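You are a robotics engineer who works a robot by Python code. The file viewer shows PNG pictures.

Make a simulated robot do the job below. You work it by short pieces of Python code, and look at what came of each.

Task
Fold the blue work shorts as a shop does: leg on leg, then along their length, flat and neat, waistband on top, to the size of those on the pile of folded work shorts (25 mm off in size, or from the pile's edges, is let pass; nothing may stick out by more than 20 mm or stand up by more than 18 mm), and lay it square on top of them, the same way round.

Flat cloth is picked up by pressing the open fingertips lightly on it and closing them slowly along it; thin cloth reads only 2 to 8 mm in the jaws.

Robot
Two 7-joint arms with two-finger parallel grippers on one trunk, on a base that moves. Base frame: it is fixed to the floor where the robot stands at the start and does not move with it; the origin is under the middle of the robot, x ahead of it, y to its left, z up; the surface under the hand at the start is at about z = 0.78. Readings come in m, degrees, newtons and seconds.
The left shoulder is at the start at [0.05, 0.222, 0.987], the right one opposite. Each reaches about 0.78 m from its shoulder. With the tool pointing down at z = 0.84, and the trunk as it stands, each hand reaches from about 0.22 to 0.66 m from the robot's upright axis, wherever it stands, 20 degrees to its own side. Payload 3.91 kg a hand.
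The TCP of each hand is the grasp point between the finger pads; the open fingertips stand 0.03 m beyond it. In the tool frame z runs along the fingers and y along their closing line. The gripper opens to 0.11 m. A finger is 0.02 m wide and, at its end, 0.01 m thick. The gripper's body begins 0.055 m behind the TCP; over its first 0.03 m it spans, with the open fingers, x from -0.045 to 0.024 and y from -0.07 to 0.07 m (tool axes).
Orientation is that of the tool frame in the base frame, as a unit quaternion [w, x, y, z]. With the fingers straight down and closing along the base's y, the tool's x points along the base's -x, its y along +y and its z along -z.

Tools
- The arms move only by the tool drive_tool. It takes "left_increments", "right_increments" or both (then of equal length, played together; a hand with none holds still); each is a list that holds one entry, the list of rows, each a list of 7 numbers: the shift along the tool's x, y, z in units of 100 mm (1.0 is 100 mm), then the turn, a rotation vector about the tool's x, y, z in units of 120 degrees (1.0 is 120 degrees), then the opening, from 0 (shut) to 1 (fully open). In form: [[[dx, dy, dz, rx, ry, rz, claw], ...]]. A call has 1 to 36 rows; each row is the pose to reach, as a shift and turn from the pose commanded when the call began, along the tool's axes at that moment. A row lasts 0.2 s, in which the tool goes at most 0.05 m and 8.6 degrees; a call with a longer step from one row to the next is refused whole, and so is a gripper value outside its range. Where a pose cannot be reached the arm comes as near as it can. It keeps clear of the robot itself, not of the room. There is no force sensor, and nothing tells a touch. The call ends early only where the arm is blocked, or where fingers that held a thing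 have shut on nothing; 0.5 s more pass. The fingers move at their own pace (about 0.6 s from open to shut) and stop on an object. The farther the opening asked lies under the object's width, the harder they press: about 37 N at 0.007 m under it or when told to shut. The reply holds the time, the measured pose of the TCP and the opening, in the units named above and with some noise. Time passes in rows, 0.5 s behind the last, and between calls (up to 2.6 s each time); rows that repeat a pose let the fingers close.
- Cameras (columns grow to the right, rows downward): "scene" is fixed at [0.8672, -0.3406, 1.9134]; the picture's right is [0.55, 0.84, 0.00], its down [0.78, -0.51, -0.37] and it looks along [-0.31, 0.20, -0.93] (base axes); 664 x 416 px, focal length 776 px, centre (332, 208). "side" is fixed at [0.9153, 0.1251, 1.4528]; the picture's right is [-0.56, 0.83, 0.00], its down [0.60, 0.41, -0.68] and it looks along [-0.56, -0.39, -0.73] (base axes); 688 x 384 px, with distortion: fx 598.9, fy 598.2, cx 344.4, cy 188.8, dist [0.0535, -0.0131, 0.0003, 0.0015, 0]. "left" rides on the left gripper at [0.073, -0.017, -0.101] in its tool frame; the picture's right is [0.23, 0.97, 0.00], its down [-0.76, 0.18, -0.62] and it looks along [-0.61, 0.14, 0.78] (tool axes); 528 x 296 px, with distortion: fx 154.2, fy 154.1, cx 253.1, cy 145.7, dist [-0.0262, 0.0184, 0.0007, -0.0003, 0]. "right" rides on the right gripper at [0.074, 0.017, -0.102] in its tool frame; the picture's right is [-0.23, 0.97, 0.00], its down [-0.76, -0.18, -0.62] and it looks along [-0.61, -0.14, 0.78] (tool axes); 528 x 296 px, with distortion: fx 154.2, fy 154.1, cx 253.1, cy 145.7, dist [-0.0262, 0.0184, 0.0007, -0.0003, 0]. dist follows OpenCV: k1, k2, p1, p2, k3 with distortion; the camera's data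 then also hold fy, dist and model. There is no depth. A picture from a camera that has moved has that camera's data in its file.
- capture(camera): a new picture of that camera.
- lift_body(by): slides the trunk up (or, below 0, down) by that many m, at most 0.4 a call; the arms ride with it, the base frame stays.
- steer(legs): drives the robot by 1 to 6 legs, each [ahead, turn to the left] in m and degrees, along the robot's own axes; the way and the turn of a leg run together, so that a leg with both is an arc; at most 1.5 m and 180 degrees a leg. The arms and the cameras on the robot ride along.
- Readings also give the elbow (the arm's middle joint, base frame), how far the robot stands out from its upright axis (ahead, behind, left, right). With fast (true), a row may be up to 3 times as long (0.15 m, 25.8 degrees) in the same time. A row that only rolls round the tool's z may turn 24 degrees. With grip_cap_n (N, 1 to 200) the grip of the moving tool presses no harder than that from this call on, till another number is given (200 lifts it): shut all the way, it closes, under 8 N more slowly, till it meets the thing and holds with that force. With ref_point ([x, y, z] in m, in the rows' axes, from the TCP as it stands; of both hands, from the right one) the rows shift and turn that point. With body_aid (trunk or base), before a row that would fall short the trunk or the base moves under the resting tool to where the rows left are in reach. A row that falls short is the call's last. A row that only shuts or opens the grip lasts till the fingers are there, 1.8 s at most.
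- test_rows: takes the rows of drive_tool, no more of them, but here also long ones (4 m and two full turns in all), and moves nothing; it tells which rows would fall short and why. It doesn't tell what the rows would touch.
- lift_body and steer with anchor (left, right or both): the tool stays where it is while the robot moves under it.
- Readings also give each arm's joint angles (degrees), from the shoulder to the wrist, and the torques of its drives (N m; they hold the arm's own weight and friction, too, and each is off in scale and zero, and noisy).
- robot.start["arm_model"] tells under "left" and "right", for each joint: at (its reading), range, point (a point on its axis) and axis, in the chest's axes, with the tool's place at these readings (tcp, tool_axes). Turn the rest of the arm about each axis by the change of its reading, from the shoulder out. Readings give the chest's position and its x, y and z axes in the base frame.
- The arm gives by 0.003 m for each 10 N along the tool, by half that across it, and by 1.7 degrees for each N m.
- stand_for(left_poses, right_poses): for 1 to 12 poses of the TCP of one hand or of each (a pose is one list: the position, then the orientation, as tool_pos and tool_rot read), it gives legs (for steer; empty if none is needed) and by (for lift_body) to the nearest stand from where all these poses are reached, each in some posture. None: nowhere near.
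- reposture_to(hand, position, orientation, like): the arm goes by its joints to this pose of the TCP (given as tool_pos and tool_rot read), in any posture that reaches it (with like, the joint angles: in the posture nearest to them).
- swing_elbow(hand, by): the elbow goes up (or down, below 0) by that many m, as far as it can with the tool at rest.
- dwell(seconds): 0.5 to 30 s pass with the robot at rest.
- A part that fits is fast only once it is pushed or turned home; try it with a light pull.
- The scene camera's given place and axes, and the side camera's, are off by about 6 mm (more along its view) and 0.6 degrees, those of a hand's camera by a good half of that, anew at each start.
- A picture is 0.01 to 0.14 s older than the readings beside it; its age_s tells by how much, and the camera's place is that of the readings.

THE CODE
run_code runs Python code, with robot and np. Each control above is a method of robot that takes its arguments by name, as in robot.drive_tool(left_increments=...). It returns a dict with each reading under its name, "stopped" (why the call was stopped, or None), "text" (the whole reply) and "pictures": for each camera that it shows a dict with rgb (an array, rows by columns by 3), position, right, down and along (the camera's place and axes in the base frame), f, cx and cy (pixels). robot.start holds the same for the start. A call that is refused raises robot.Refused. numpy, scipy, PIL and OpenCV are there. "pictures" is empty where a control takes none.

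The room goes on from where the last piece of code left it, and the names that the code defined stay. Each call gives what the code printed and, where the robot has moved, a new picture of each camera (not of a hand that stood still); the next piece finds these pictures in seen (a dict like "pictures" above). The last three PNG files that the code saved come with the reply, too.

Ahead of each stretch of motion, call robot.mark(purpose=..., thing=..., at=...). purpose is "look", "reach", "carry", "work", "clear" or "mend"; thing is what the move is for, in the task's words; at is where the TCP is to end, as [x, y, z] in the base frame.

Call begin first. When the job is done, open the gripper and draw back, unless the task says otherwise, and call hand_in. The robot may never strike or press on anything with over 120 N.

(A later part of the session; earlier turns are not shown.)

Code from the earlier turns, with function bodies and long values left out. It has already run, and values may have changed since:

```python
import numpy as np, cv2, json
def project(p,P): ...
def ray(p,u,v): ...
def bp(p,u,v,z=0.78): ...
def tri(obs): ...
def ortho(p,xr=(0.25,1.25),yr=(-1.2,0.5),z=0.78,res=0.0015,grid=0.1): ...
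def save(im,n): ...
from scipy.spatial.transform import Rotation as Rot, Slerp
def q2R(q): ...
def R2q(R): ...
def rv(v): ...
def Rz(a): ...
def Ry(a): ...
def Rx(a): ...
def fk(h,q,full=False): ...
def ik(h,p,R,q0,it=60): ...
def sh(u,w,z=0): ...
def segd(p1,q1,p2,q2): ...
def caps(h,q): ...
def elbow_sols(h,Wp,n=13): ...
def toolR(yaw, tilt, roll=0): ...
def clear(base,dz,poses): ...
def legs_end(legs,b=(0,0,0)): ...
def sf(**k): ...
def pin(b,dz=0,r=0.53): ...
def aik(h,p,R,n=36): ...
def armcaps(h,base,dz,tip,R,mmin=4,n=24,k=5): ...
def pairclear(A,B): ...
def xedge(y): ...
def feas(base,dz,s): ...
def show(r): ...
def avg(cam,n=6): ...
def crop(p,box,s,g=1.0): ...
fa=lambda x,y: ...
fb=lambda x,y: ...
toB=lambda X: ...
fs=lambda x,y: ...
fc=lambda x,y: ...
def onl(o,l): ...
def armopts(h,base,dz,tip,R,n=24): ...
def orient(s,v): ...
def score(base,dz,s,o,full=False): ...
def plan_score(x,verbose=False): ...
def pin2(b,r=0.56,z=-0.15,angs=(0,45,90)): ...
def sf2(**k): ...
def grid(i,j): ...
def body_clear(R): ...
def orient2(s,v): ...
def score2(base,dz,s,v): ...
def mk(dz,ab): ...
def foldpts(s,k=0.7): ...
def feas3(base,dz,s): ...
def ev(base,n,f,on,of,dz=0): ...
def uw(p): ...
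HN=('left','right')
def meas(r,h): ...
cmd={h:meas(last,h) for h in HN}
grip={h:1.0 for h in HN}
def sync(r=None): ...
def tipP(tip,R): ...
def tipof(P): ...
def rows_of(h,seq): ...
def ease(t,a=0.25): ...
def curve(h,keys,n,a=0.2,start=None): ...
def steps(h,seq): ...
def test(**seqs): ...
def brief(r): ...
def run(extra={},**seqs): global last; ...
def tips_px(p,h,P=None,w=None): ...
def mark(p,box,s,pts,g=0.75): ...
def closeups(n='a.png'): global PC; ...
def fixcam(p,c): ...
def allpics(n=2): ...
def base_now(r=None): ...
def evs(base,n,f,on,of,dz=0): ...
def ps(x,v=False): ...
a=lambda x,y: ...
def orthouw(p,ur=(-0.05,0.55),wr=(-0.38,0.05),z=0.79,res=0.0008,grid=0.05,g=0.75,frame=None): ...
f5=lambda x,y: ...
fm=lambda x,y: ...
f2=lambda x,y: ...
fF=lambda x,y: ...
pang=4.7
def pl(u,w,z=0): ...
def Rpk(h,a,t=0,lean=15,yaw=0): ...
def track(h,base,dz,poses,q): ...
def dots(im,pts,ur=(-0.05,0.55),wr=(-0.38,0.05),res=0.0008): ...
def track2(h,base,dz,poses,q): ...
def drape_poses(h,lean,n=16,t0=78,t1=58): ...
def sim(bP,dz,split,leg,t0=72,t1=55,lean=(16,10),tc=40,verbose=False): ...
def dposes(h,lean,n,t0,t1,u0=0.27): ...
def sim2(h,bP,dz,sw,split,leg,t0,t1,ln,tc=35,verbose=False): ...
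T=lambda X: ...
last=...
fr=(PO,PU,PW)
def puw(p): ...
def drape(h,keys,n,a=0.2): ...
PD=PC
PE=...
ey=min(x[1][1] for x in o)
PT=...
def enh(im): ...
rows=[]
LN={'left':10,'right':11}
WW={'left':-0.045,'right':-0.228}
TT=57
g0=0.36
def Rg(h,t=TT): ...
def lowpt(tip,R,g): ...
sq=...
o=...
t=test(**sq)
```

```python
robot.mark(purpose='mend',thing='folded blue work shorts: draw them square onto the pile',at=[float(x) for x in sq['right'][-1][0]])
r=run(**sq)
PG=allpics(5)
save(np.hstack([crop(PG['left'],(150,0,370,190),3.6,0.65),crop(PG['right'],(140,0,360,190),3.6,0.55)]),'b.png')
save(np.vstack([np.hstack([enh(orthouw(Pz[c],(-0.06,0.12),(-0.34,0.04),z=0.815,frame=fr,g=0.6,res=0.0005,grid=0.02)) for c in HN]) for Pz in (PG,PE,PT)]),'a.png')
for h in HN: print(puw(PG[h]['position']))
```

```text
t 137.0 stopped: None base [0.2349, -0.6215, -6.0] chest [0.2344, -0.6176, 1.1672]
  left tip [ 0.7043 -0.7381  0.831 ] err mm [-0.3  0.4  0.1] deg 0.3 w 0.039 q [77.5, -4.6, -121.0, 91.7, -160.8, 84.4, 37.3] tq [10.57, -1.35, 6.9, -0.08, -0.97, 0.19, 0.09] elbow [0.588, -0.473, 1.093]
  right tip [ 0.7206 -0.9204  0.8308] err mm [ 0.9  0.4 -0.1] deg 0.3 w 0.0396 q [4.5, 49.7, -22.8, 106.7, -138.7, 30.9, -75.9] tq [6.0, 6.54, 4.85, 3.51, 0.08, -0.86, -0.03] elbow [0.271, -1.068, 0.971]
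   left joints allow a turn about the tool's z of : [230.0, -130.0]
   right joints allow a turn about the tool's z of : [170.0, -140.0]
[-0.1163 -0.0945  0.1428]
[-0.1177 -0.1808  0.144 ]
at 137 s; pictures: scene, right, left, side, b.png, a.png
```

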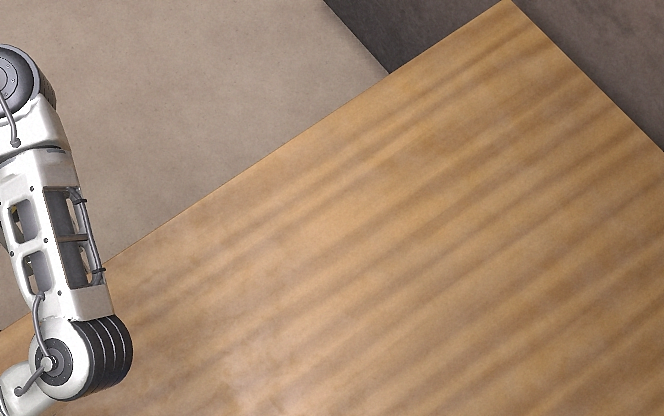

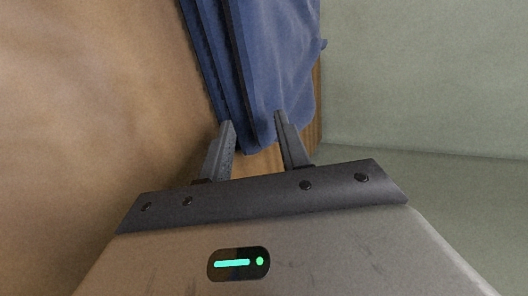

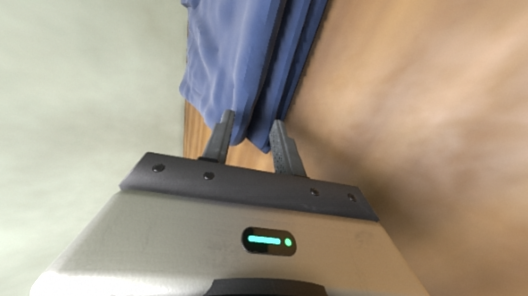

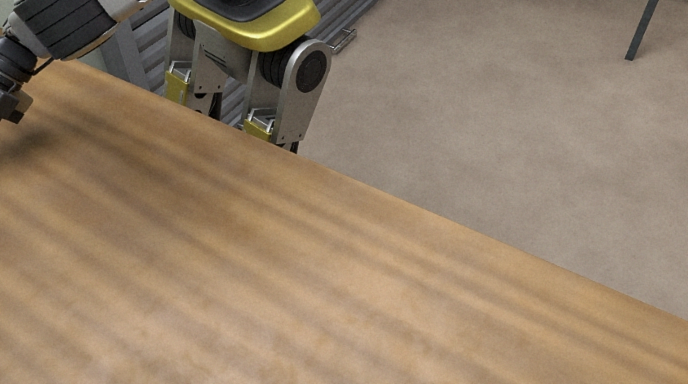

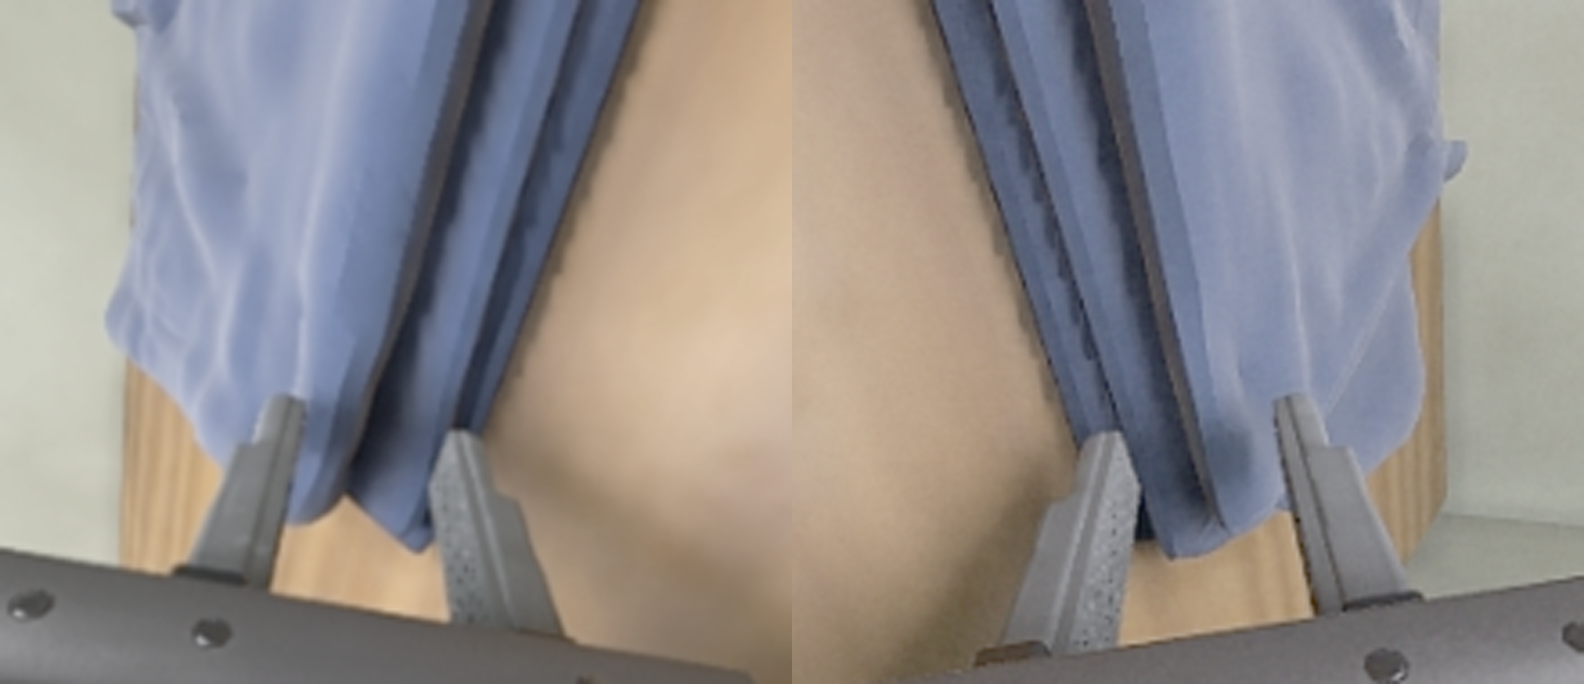

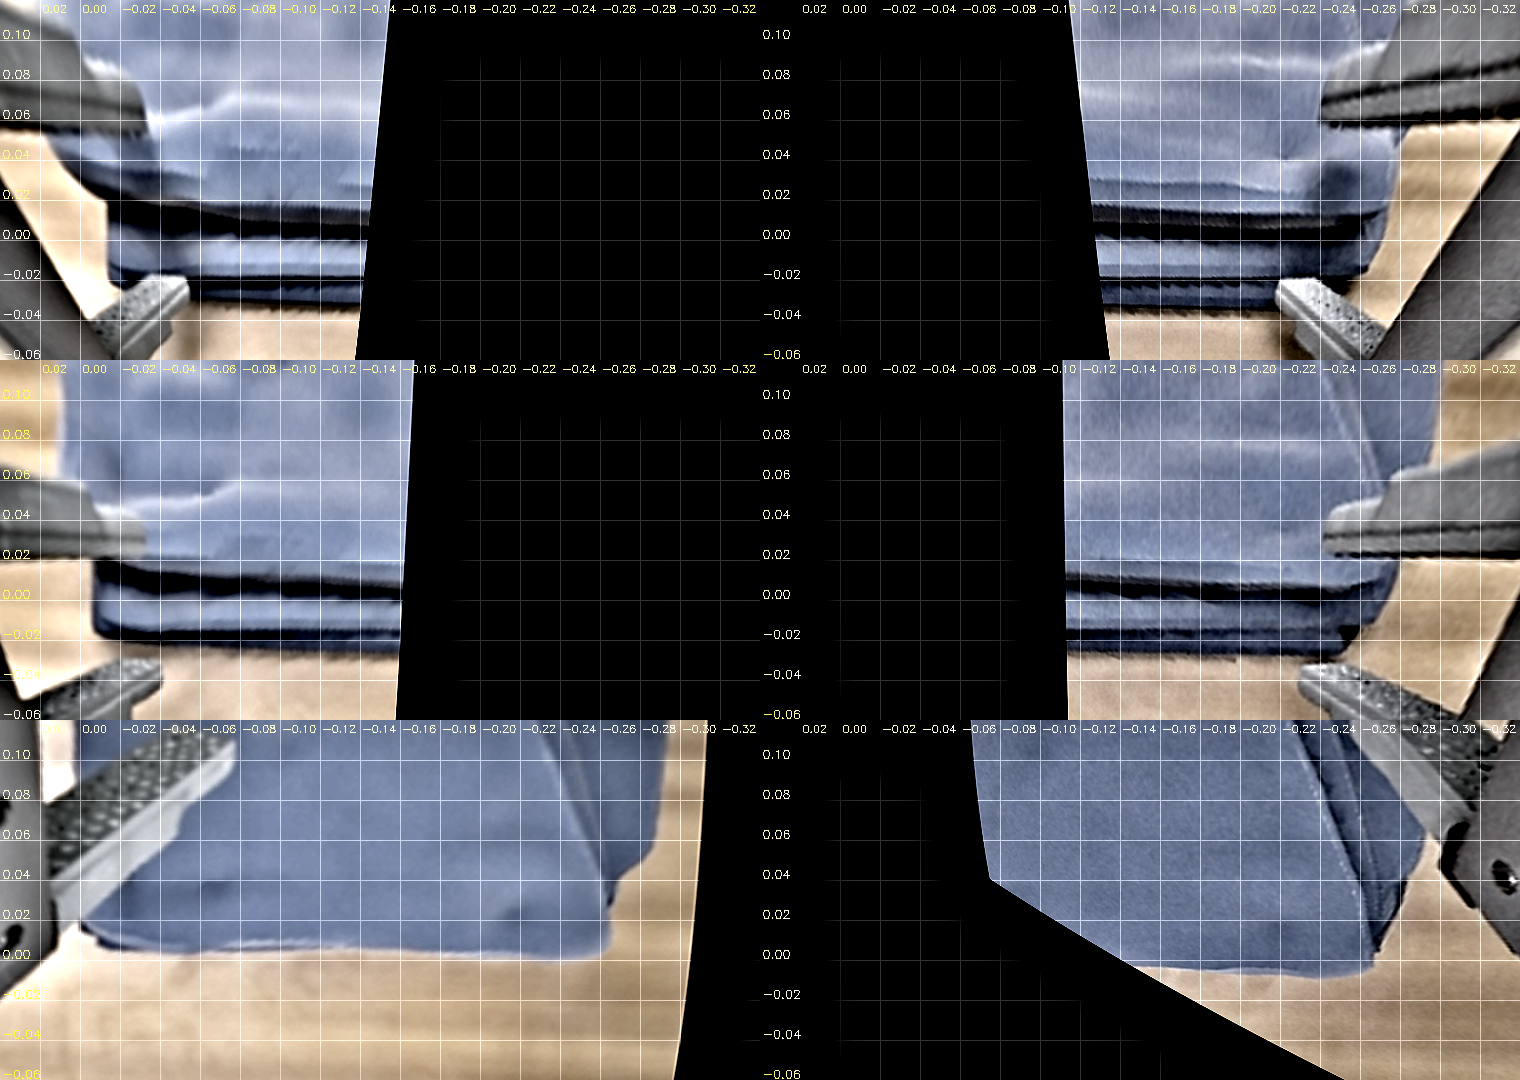

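```python
sq={h:curve(h,[(0.2,pl(0.0,WW[h],0.0492),Rg(h),g0),(0.6,pl(0.038,WW[h],0.049),Rg(h),g0),(1,pl(0.0295,WW[h],0.0358),Rg(h),0.0)],18,0.06) for h in HN}
t=test(**sq)
if 'every row' in t['text']:
    robot.mark(purpose='mend',thing='folded blue work shorts: grip the fold to draw them square',at=[float(x) for x in sq['right'][-1][0]])
    r=run(**sq)
    PC=allpics(4); PI=PC
    save(np.hstack([crop(PC['left'],(140,0,360,190),3.6,0.65),crop(PC['right'],(150,0,370,190),3.6,0.55)]),'b.png')
    for h in HN: print(puw(PC[h]['position']),puw(tipof(meas(last,h))))
```

```text
{'left': (np.float64(0.008), np.float64(0.0)), 'right': (np.float64(0.008), np.float64(0.0))}
every row is in reach
t 141.8 stopped: None base [0.2349, -0.6215, -6.0] chest [0.2342, -0.6175, 1.1672]
  left tip [ 0.7425 -0.7356  0.8164] err mm [ 0.3 -0.2  0.5] deg 0.2 w 0.0068 q [76.3, -4.1, -121.7, 83.9, -162.1, 77.1, 35.5] tq [10.02, -1.97, 5.96, 0.12, -0.48, 0.08, 0.1] elbow [0.587, -0.47, 1.087]
  right tip [ 0.7578 -0.9176  0.8166] err mm [0.8 0.2 0.9] deg 0.1 w 0.0068 q [12.9, 44.9, -28.1, 97.3, -136.4, 30.1, -80.8] tq [6.47, 6.02, 4.46, 2.94, 0.07, -0.51, -0.04] elbow [0.304, -1.053, 0.959]
   left joints allow a turn about the tool's z of : [230.0, -140.0]
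   right joints allow a turn about the tool's z of : [170.0, -140.0]
[-0.079  -0.0954  0.1274] [ 0.0299 -0.0452  0.0364]
[-0.0807 -0.1806  0.1292] [ 0.0303 -0.2278  0.0366]
at 142 s; pictures: scene, right, left, side, b.png
```

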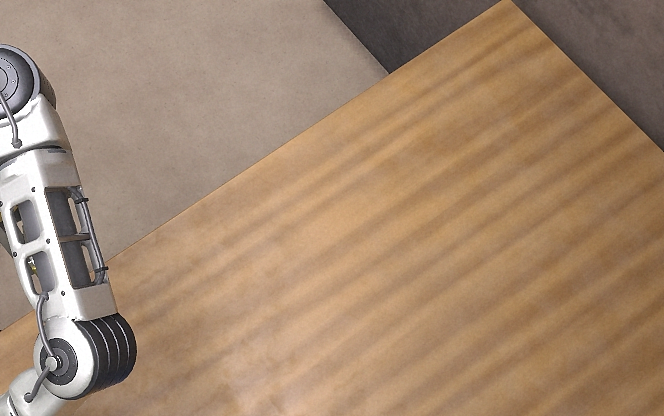

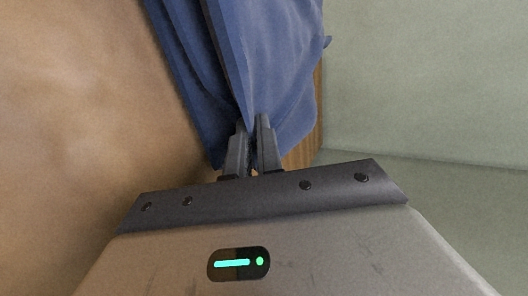

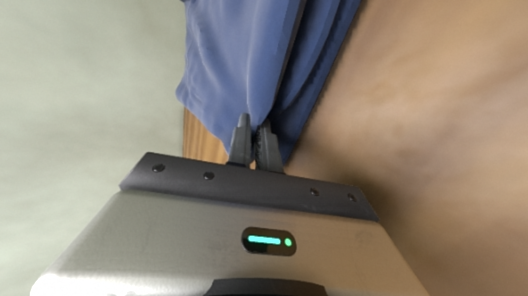

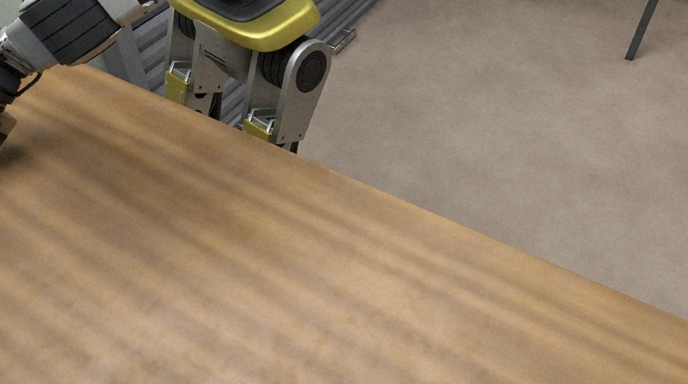

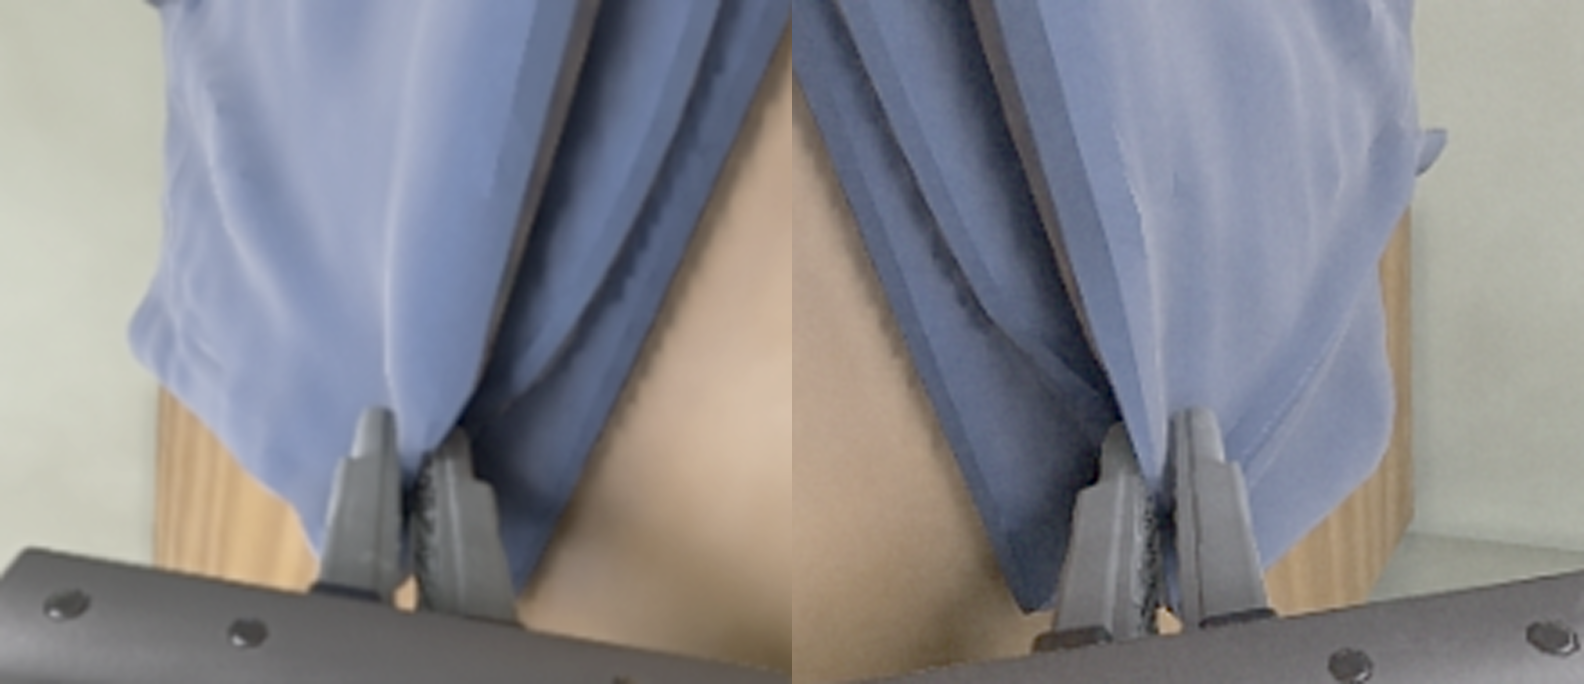

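```python
save(np.vstack([np.hstack([orthouw(Pz[c],(-0.05,0.10),(-0.32,0.04),z=0.797,frame=fr,g=0.45,res=0.00045,grid=0.02) for c in HN]) for Pz in (PI,PG,PD)]),'a.png')
save(np.hstack([crop(PI['left'],(235,0,365,180),6,0.5),crop(PI['right'],(140,0,270,180),6,0.42)]),'b.png')
```

```text
at 142 s; pictures: a.png, b.png
```

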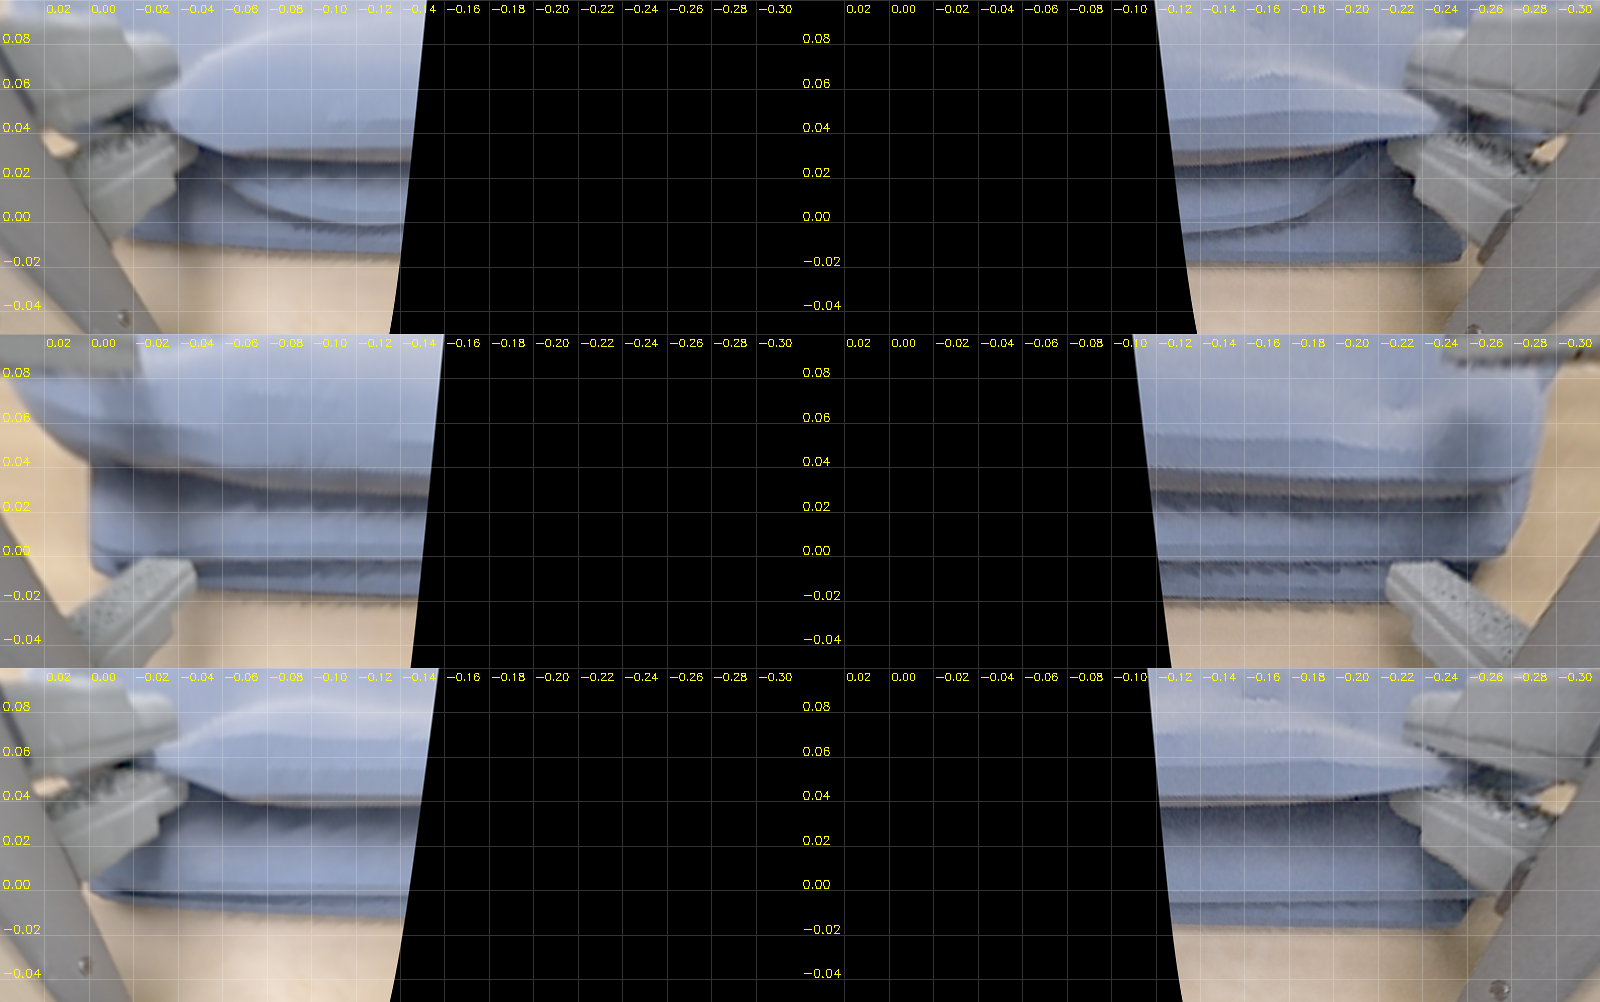

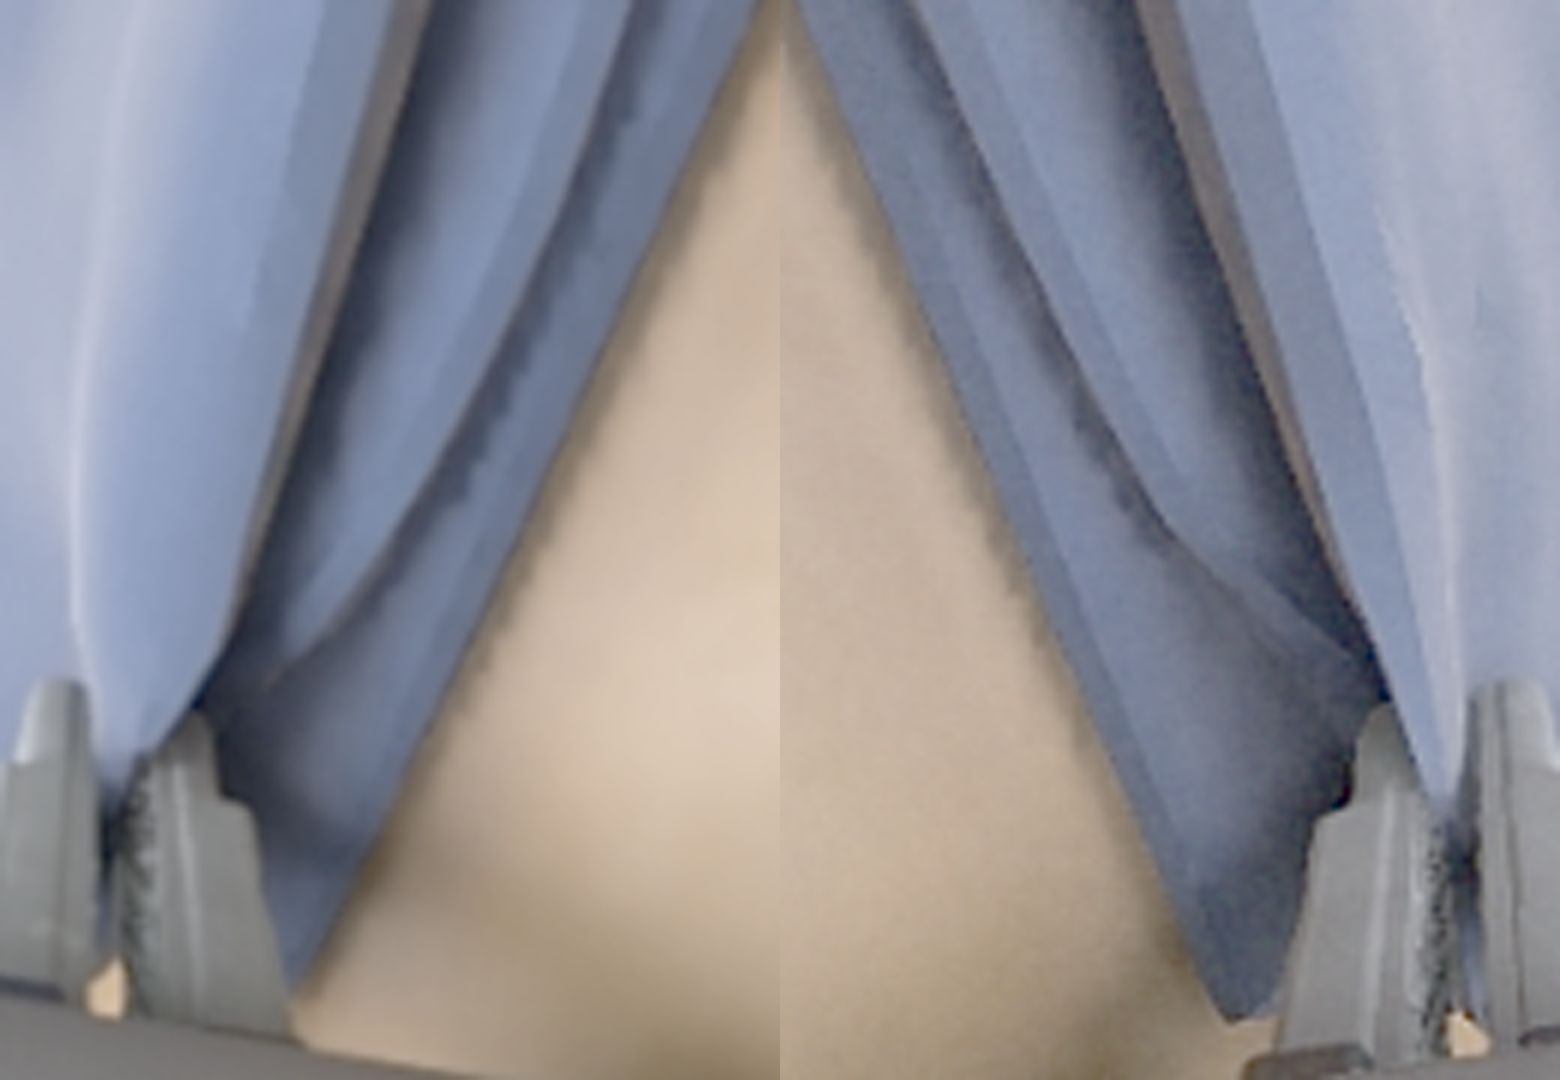

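```python
import inspect
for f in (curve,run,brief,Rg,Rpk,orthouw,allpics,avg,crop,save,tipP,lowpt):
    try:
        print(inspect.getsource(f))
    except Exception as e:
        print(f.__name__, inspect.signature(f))
PJ={c:avg(c,4) for c in ('left','right')}
print(type(PJ['left']))
```

```text
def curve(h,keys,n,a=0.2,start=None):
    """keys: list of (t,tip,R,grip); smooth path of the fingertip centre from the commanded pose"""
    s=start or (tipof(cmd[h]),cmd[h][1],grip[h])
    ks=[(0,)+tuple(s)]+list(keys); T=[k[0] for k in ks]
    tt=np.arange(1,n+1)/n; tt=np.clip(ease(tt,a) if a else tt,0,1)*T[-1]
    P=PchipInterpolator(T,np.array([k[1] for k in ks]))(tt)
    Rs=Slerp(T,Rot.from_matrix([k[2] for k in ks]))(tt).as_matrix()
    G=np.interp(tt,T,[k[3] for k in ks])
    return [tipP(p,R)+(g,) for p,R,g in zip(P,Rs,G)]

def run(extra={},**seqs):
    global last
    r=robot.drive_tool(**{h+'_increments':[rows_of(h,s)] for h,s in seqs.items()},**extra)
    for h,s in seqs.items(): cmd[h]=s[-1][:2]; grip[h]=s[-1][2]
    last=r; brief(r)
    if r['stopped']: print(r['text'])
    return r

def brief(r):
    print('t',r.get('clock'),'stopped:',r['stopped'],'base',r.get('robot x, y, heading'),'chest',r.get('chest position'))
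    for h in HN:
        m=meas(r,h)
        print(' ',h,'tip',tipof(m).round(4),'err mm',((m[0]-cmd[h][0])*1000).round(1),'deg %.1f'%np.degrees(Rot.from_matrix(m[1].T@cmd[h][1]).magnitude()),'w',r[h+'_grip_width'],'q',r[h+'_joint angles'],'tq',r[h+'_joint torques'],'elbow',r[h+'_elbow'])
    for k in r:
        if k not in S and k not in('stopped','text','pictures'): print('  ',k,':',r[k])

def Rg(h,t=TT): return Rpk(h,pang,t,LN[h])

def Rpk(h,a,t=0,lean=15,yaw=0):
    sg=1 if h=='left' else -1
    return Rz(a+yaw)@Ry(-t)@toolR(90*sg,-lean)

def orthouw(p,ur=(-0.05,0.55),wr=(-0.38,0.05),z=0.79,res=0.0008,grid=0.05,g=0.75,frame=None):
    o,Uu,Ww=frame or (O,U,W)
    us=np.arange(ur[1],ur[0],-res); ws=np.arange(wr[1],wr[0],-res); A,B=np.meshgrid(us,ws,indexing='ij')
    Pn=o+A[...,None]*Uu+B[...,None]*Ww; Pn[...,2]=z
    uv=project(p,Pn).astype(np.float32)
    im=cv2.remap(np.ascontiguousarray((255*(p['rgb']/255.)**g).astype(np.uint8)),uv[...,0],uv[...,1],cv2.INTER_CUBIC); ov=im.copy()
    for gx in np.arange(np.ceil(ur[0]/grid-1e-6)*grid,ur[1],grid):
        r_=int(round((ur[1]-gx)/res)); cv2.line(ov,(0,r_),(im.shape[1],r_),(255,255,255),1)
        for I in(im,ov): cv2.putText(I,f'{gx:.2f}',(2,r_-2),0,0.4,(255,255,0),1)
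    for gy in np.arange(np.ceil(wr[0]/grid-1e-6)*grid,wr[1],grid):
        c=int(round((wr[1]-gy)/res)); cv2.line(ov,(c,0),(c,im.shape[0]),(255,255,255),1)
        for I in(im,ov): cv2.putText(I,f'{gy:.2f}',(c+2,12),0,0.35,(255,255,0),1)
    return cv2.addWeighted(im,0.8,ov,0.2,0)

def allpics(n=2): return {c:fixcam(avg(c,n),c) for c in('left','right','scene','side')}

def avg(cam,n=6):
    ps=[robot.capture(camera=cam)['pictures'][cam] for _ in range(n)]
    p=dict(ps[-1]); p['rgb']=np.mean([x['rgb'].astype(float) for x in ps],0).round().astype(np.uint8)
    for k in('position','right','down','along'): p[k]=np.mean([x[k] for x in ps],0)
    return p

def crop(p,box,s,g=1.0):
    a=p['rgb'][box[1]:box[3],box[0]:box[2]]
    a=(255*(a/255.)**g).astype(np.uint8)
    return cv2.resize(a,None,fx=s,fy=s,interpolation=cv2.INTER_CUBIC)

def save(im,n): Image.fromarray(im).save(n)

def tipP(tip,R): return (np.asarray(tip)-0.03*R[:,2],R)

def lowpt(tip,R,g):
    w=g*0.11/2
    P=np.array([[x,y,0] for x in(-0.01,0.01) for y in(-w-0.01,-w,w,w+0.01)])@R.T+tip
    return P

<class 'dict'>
at 142 s; pictures: none, as the robot has not moved
```

```python
PJ=allpics(4)
save(np.vstack([crop(PJ['left'],(0,0,528,296),2.4,0.7),crop(PJ['right'],(0,0,528,296),2.4,0.7)]),'a.png')
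for h in HN: print(h,puw(PJ[h]['position']), puw(tipof(cmd[h])),grip[h])
```

```text
left [-0.079  -0.0954  0.1274] [ 0.0295 -0.045   0.0358] 0.0
right [-0.0807 -0.1806  0.1292] [ 0.0295 -0.228   0.0358] 0.0
at 142 s; pictures: a.png
```

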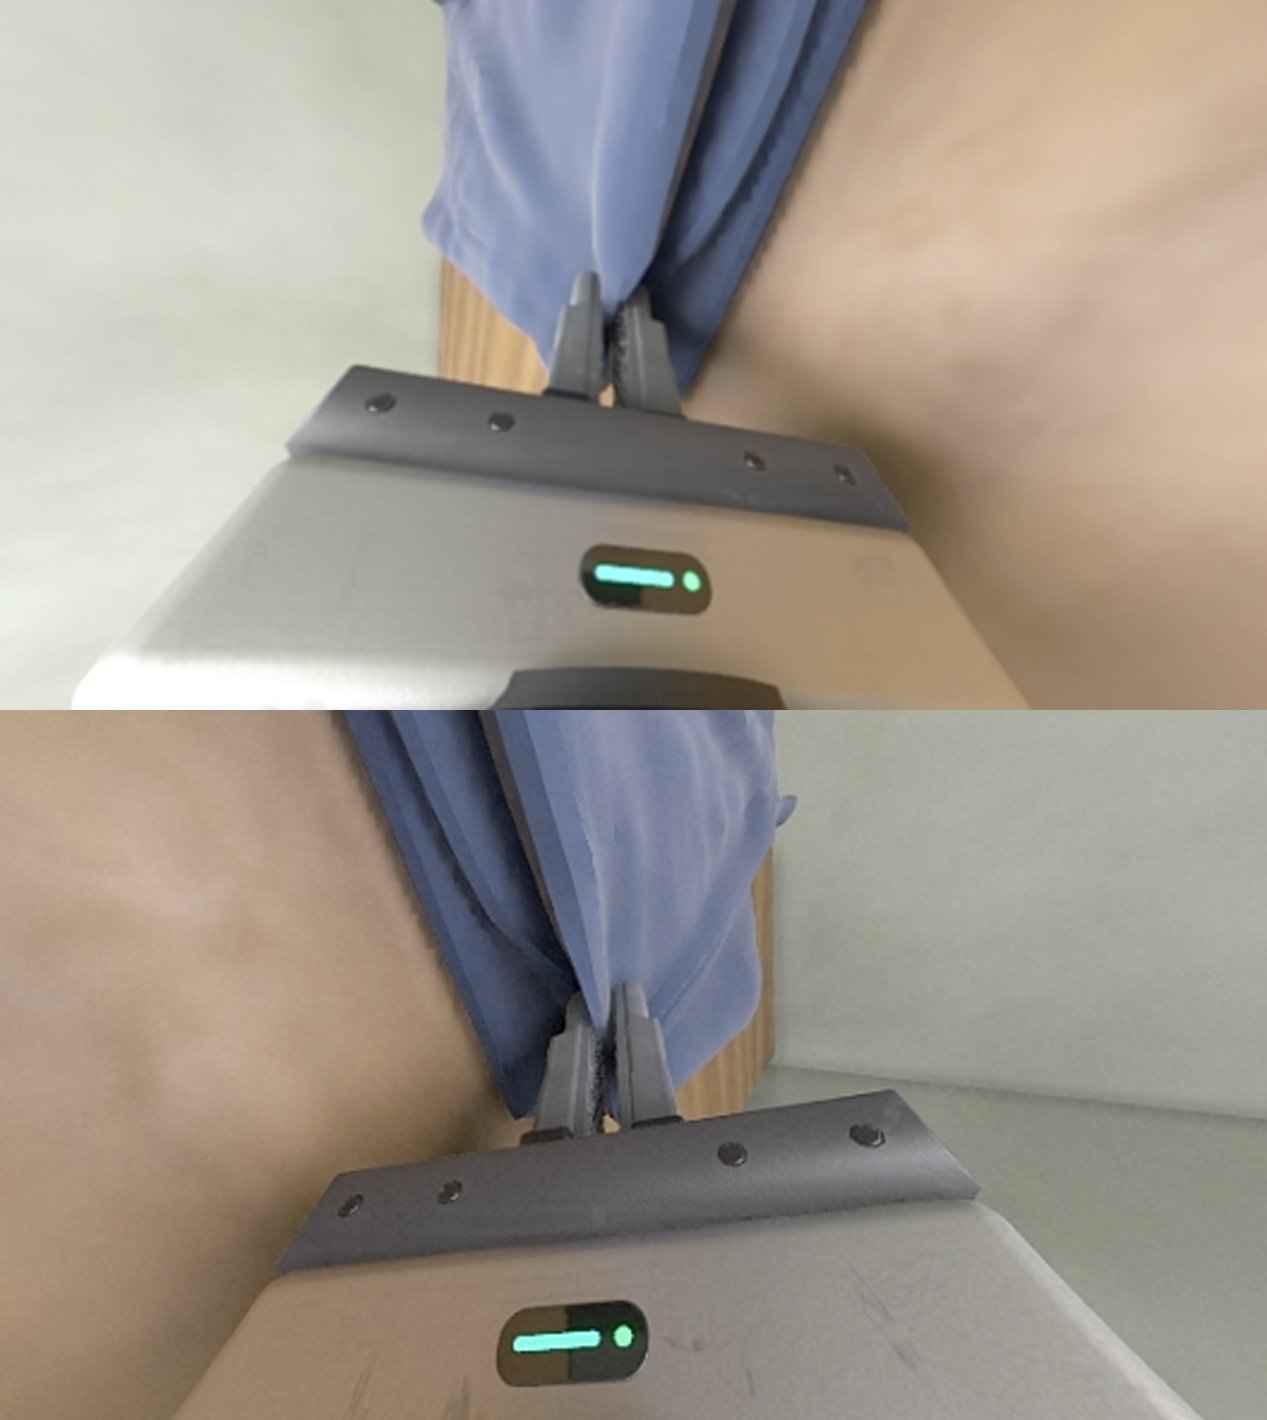

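```python
PJ=allpics(12)
def view(p,look,fov=60,size=(900,600),g=0.7):
    # virtual upright pinhole view from the camera's place towards look point
    c=p['position']; a=np.asarray(look)-c; a/=np.linalg.norm(a); r=np.cross(a,[0,0,1.]); r/=np.linalg.norm(r); d=np.cross(a,r)
    f=size[0]/2/np.tan(np.radians(fov/2)); X,Y=np.meshgrid(np.arange(size[0])-size[0]/2,np.arange(size[1])-size[1]/2)
    Pn=c+0.1*(a+X[...,None]/f*r+Y[...,None]/f*d); uv=project(p,Pn).astype(np.float32)
    im=cv2.remap(np.ascontiguousarray((255*(p['rgb']/255.)**g).astype(np.uint8)),uv[...,0],uv[...,1],cv2.INTER_CUBIC)
    return im,dict(c=c,a=a,r=r,d=d,f=f,size=size)
A,va=view(PJ['left'],pl(0.01,-0.08,0.025),75,(1300,700),0.6)
B,vb=view(PJ['right'],pl(0.01,-0.195,0.025),75,(1300,700),0.6)
save(np.vstack([enh(A),enh(B)]),'a.png')
A,va=view(PG['left'],pl(0.01,-0.08,0.025),75,(1300,700),0.6)
B,vb=view(PG['right'],pl(0.01,-0.195,0.025),75,(1300,700),0.6)
save(np.vstack([enh(A),enh(B)]),'b.png')
```

```text
at 142 s; pictures: a.png, b.png
```

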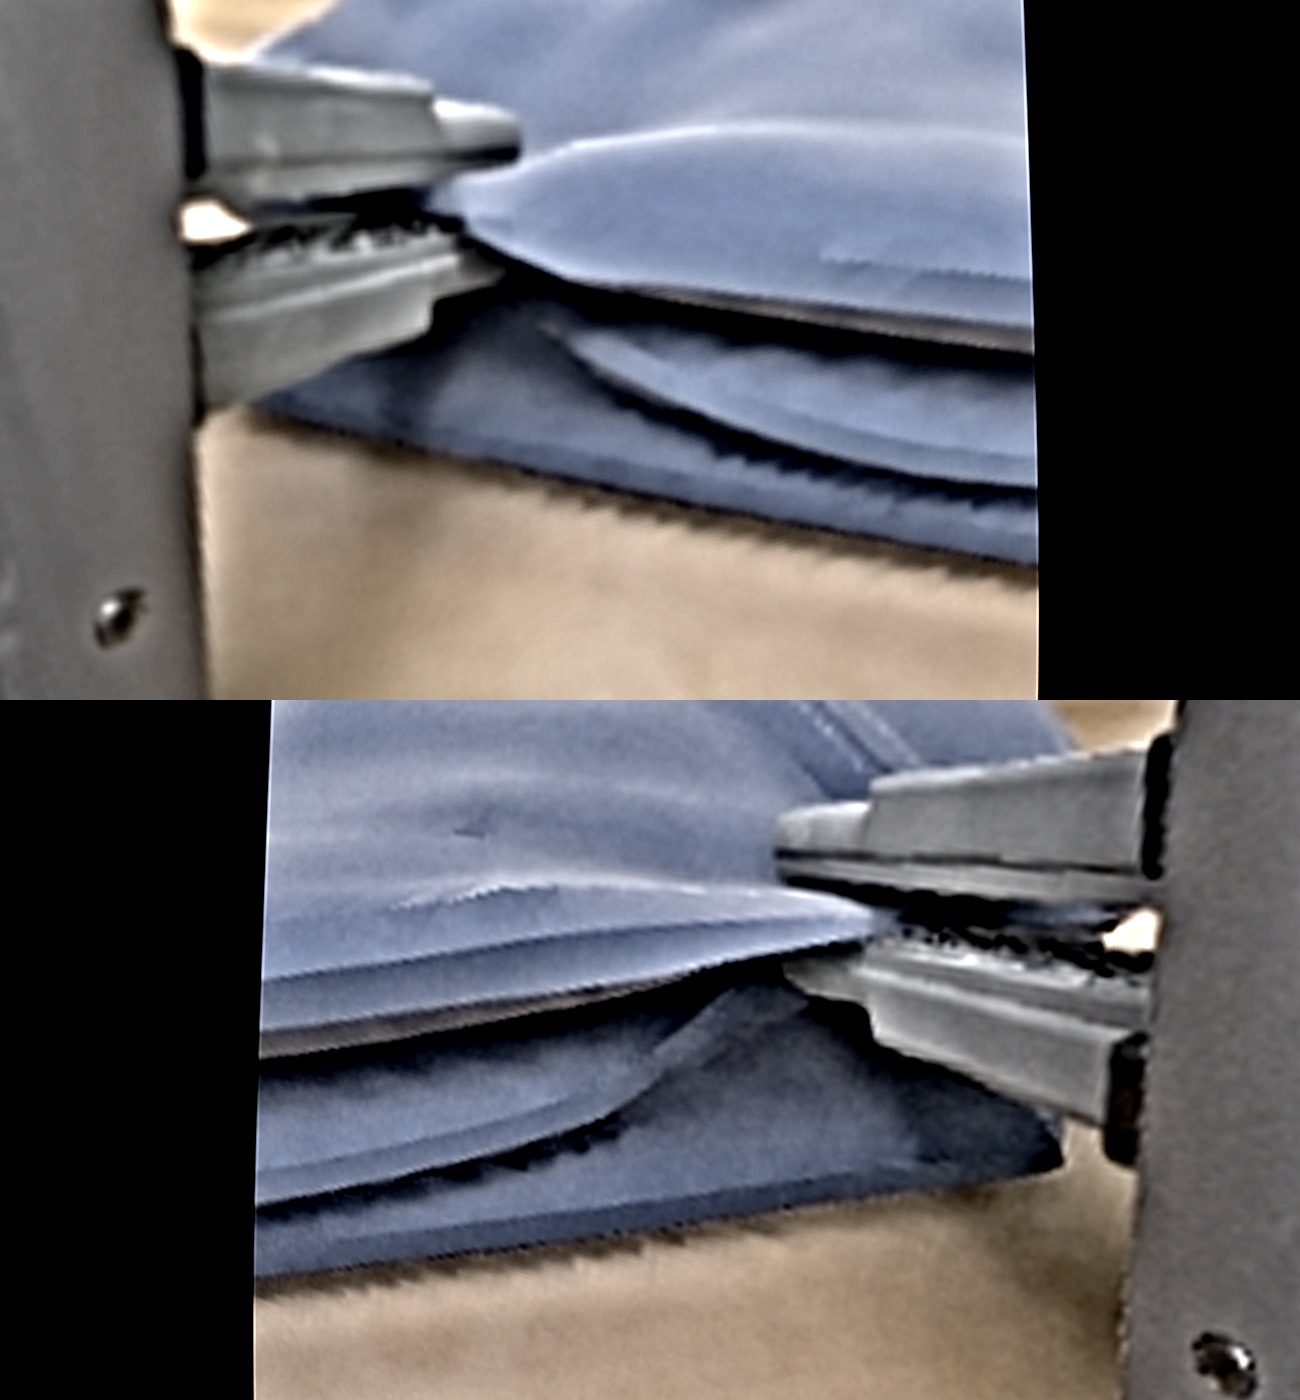

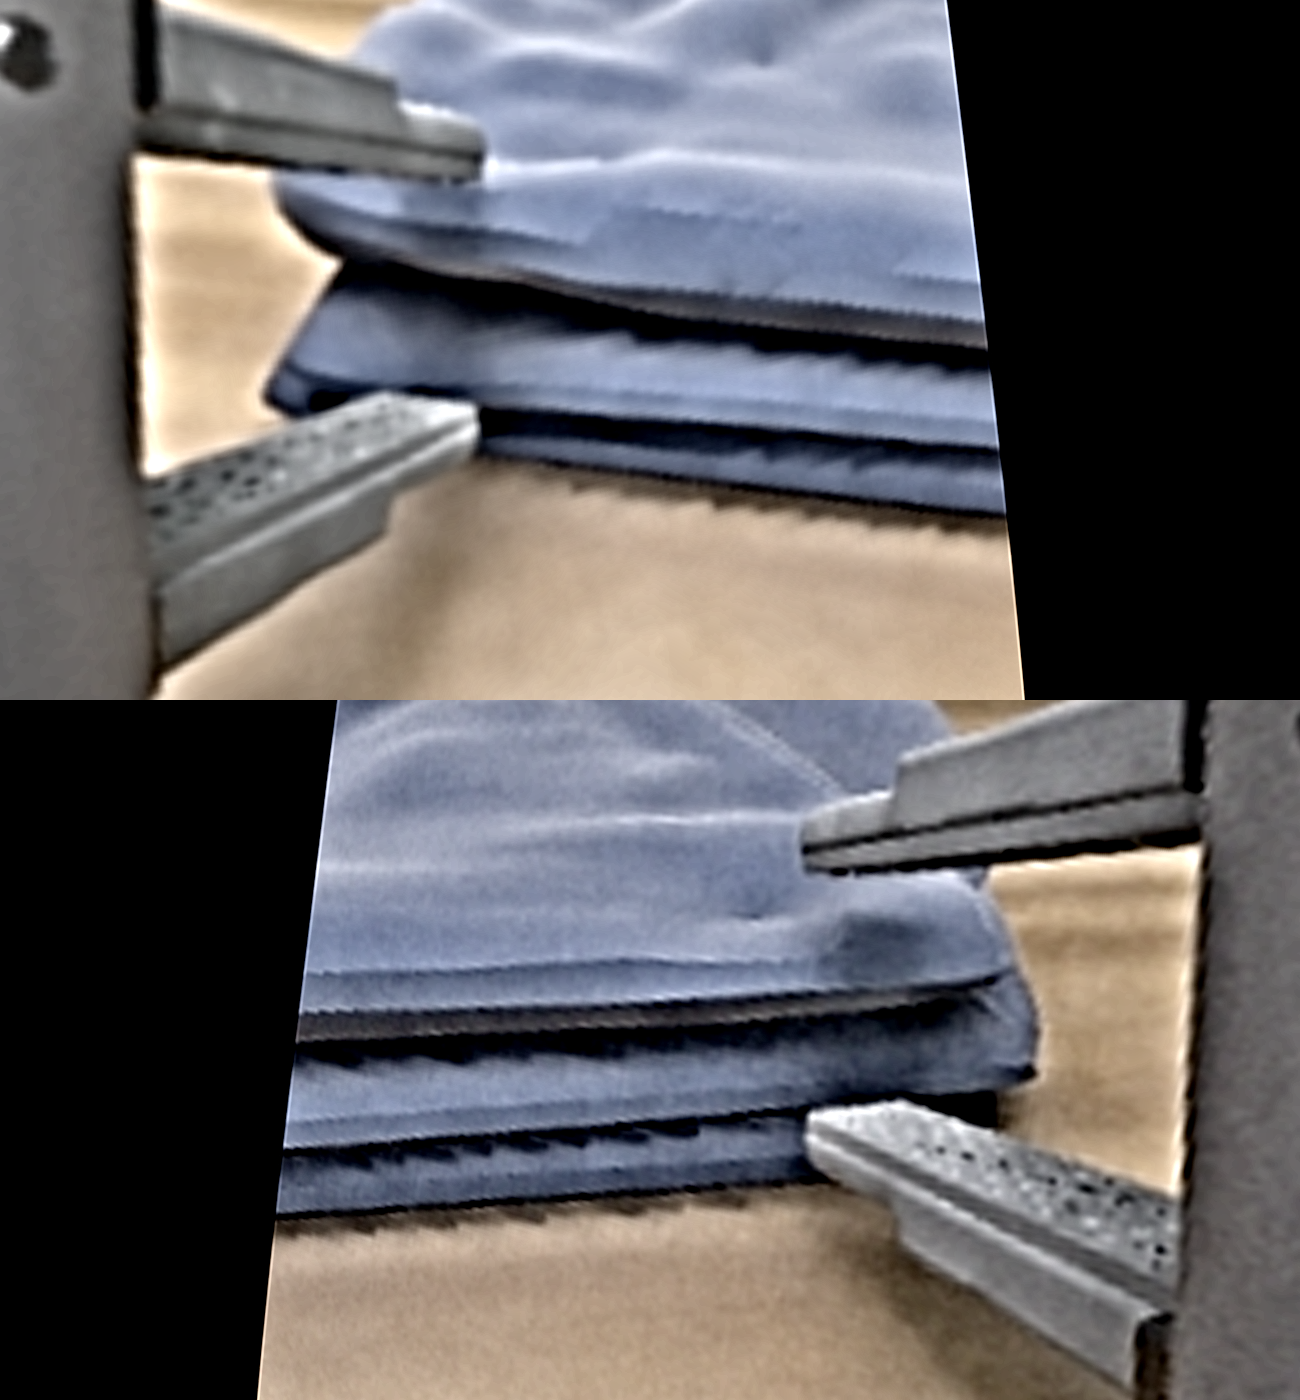

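```python
seq={h:curve(h,[(1,pl(0.016,WW[h],0.036),Rg(h),0.0)],5) for h in HN}
t=test(**seq)
if 'every row' in t['text']:
    robot.mark(purpose='carry',thing='blue work shorts',at=list(map(float,seq['left'][-1][0])))
    run(**seq)
PK=allpics(10)
A,va=view(PK['left'],pl(0.01,-0.08,0.025),75,(1300,700),0.6)
B,vb=view(PK['right'],pl(0.01,-0.195,0.025),75,(1300,700),0.6)
save(np.vstack([enh(A),enh(B)]),'a.png')
```

```text
{'left': (np.float64(0.003), np.float64(0.0)), 'right': (np.float64(0.003), np.float64(0.0))}
every row is in reach
t 143.2 stopped: None base [0.2349, -0.6215, -6.0] chest [0.2345, -0.6175, 1.1672]
  left tip [ 0.729  -0.7364  0.8159] err mm [ 0.4  0.2 -0.1] deg 0.1 w 0.0068 q [76.0, -4.4, -121.8, 86.0, -162.4, 79.4, 36.3] tq [9.78, -2.45, 6.11, 0.3, -0.52, 0.13, 0.13] elbow [0.586, -0.471, 1.085]
  right tip [ 0.7447 -0.9183  0.8161] err mm [1.1 0.7 0.2] deg 0.1 w 0.0068 q [9.9, 46.3, -26.7, 100.0, -137.4, 29.8, -79.4] tq [6.57, 6.42, 4.42, 2.92, 0.0, -0.38, 0.0] elbow [0.292, -1.057, 0.9609]
   left joints allow a turn about the tool's z of : [230.0, -130.0]
   right joints allow a turn about the tool's z of : [170.0, -140.0]
at 143 s; pictures: scene, right, left, side, a.png
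```

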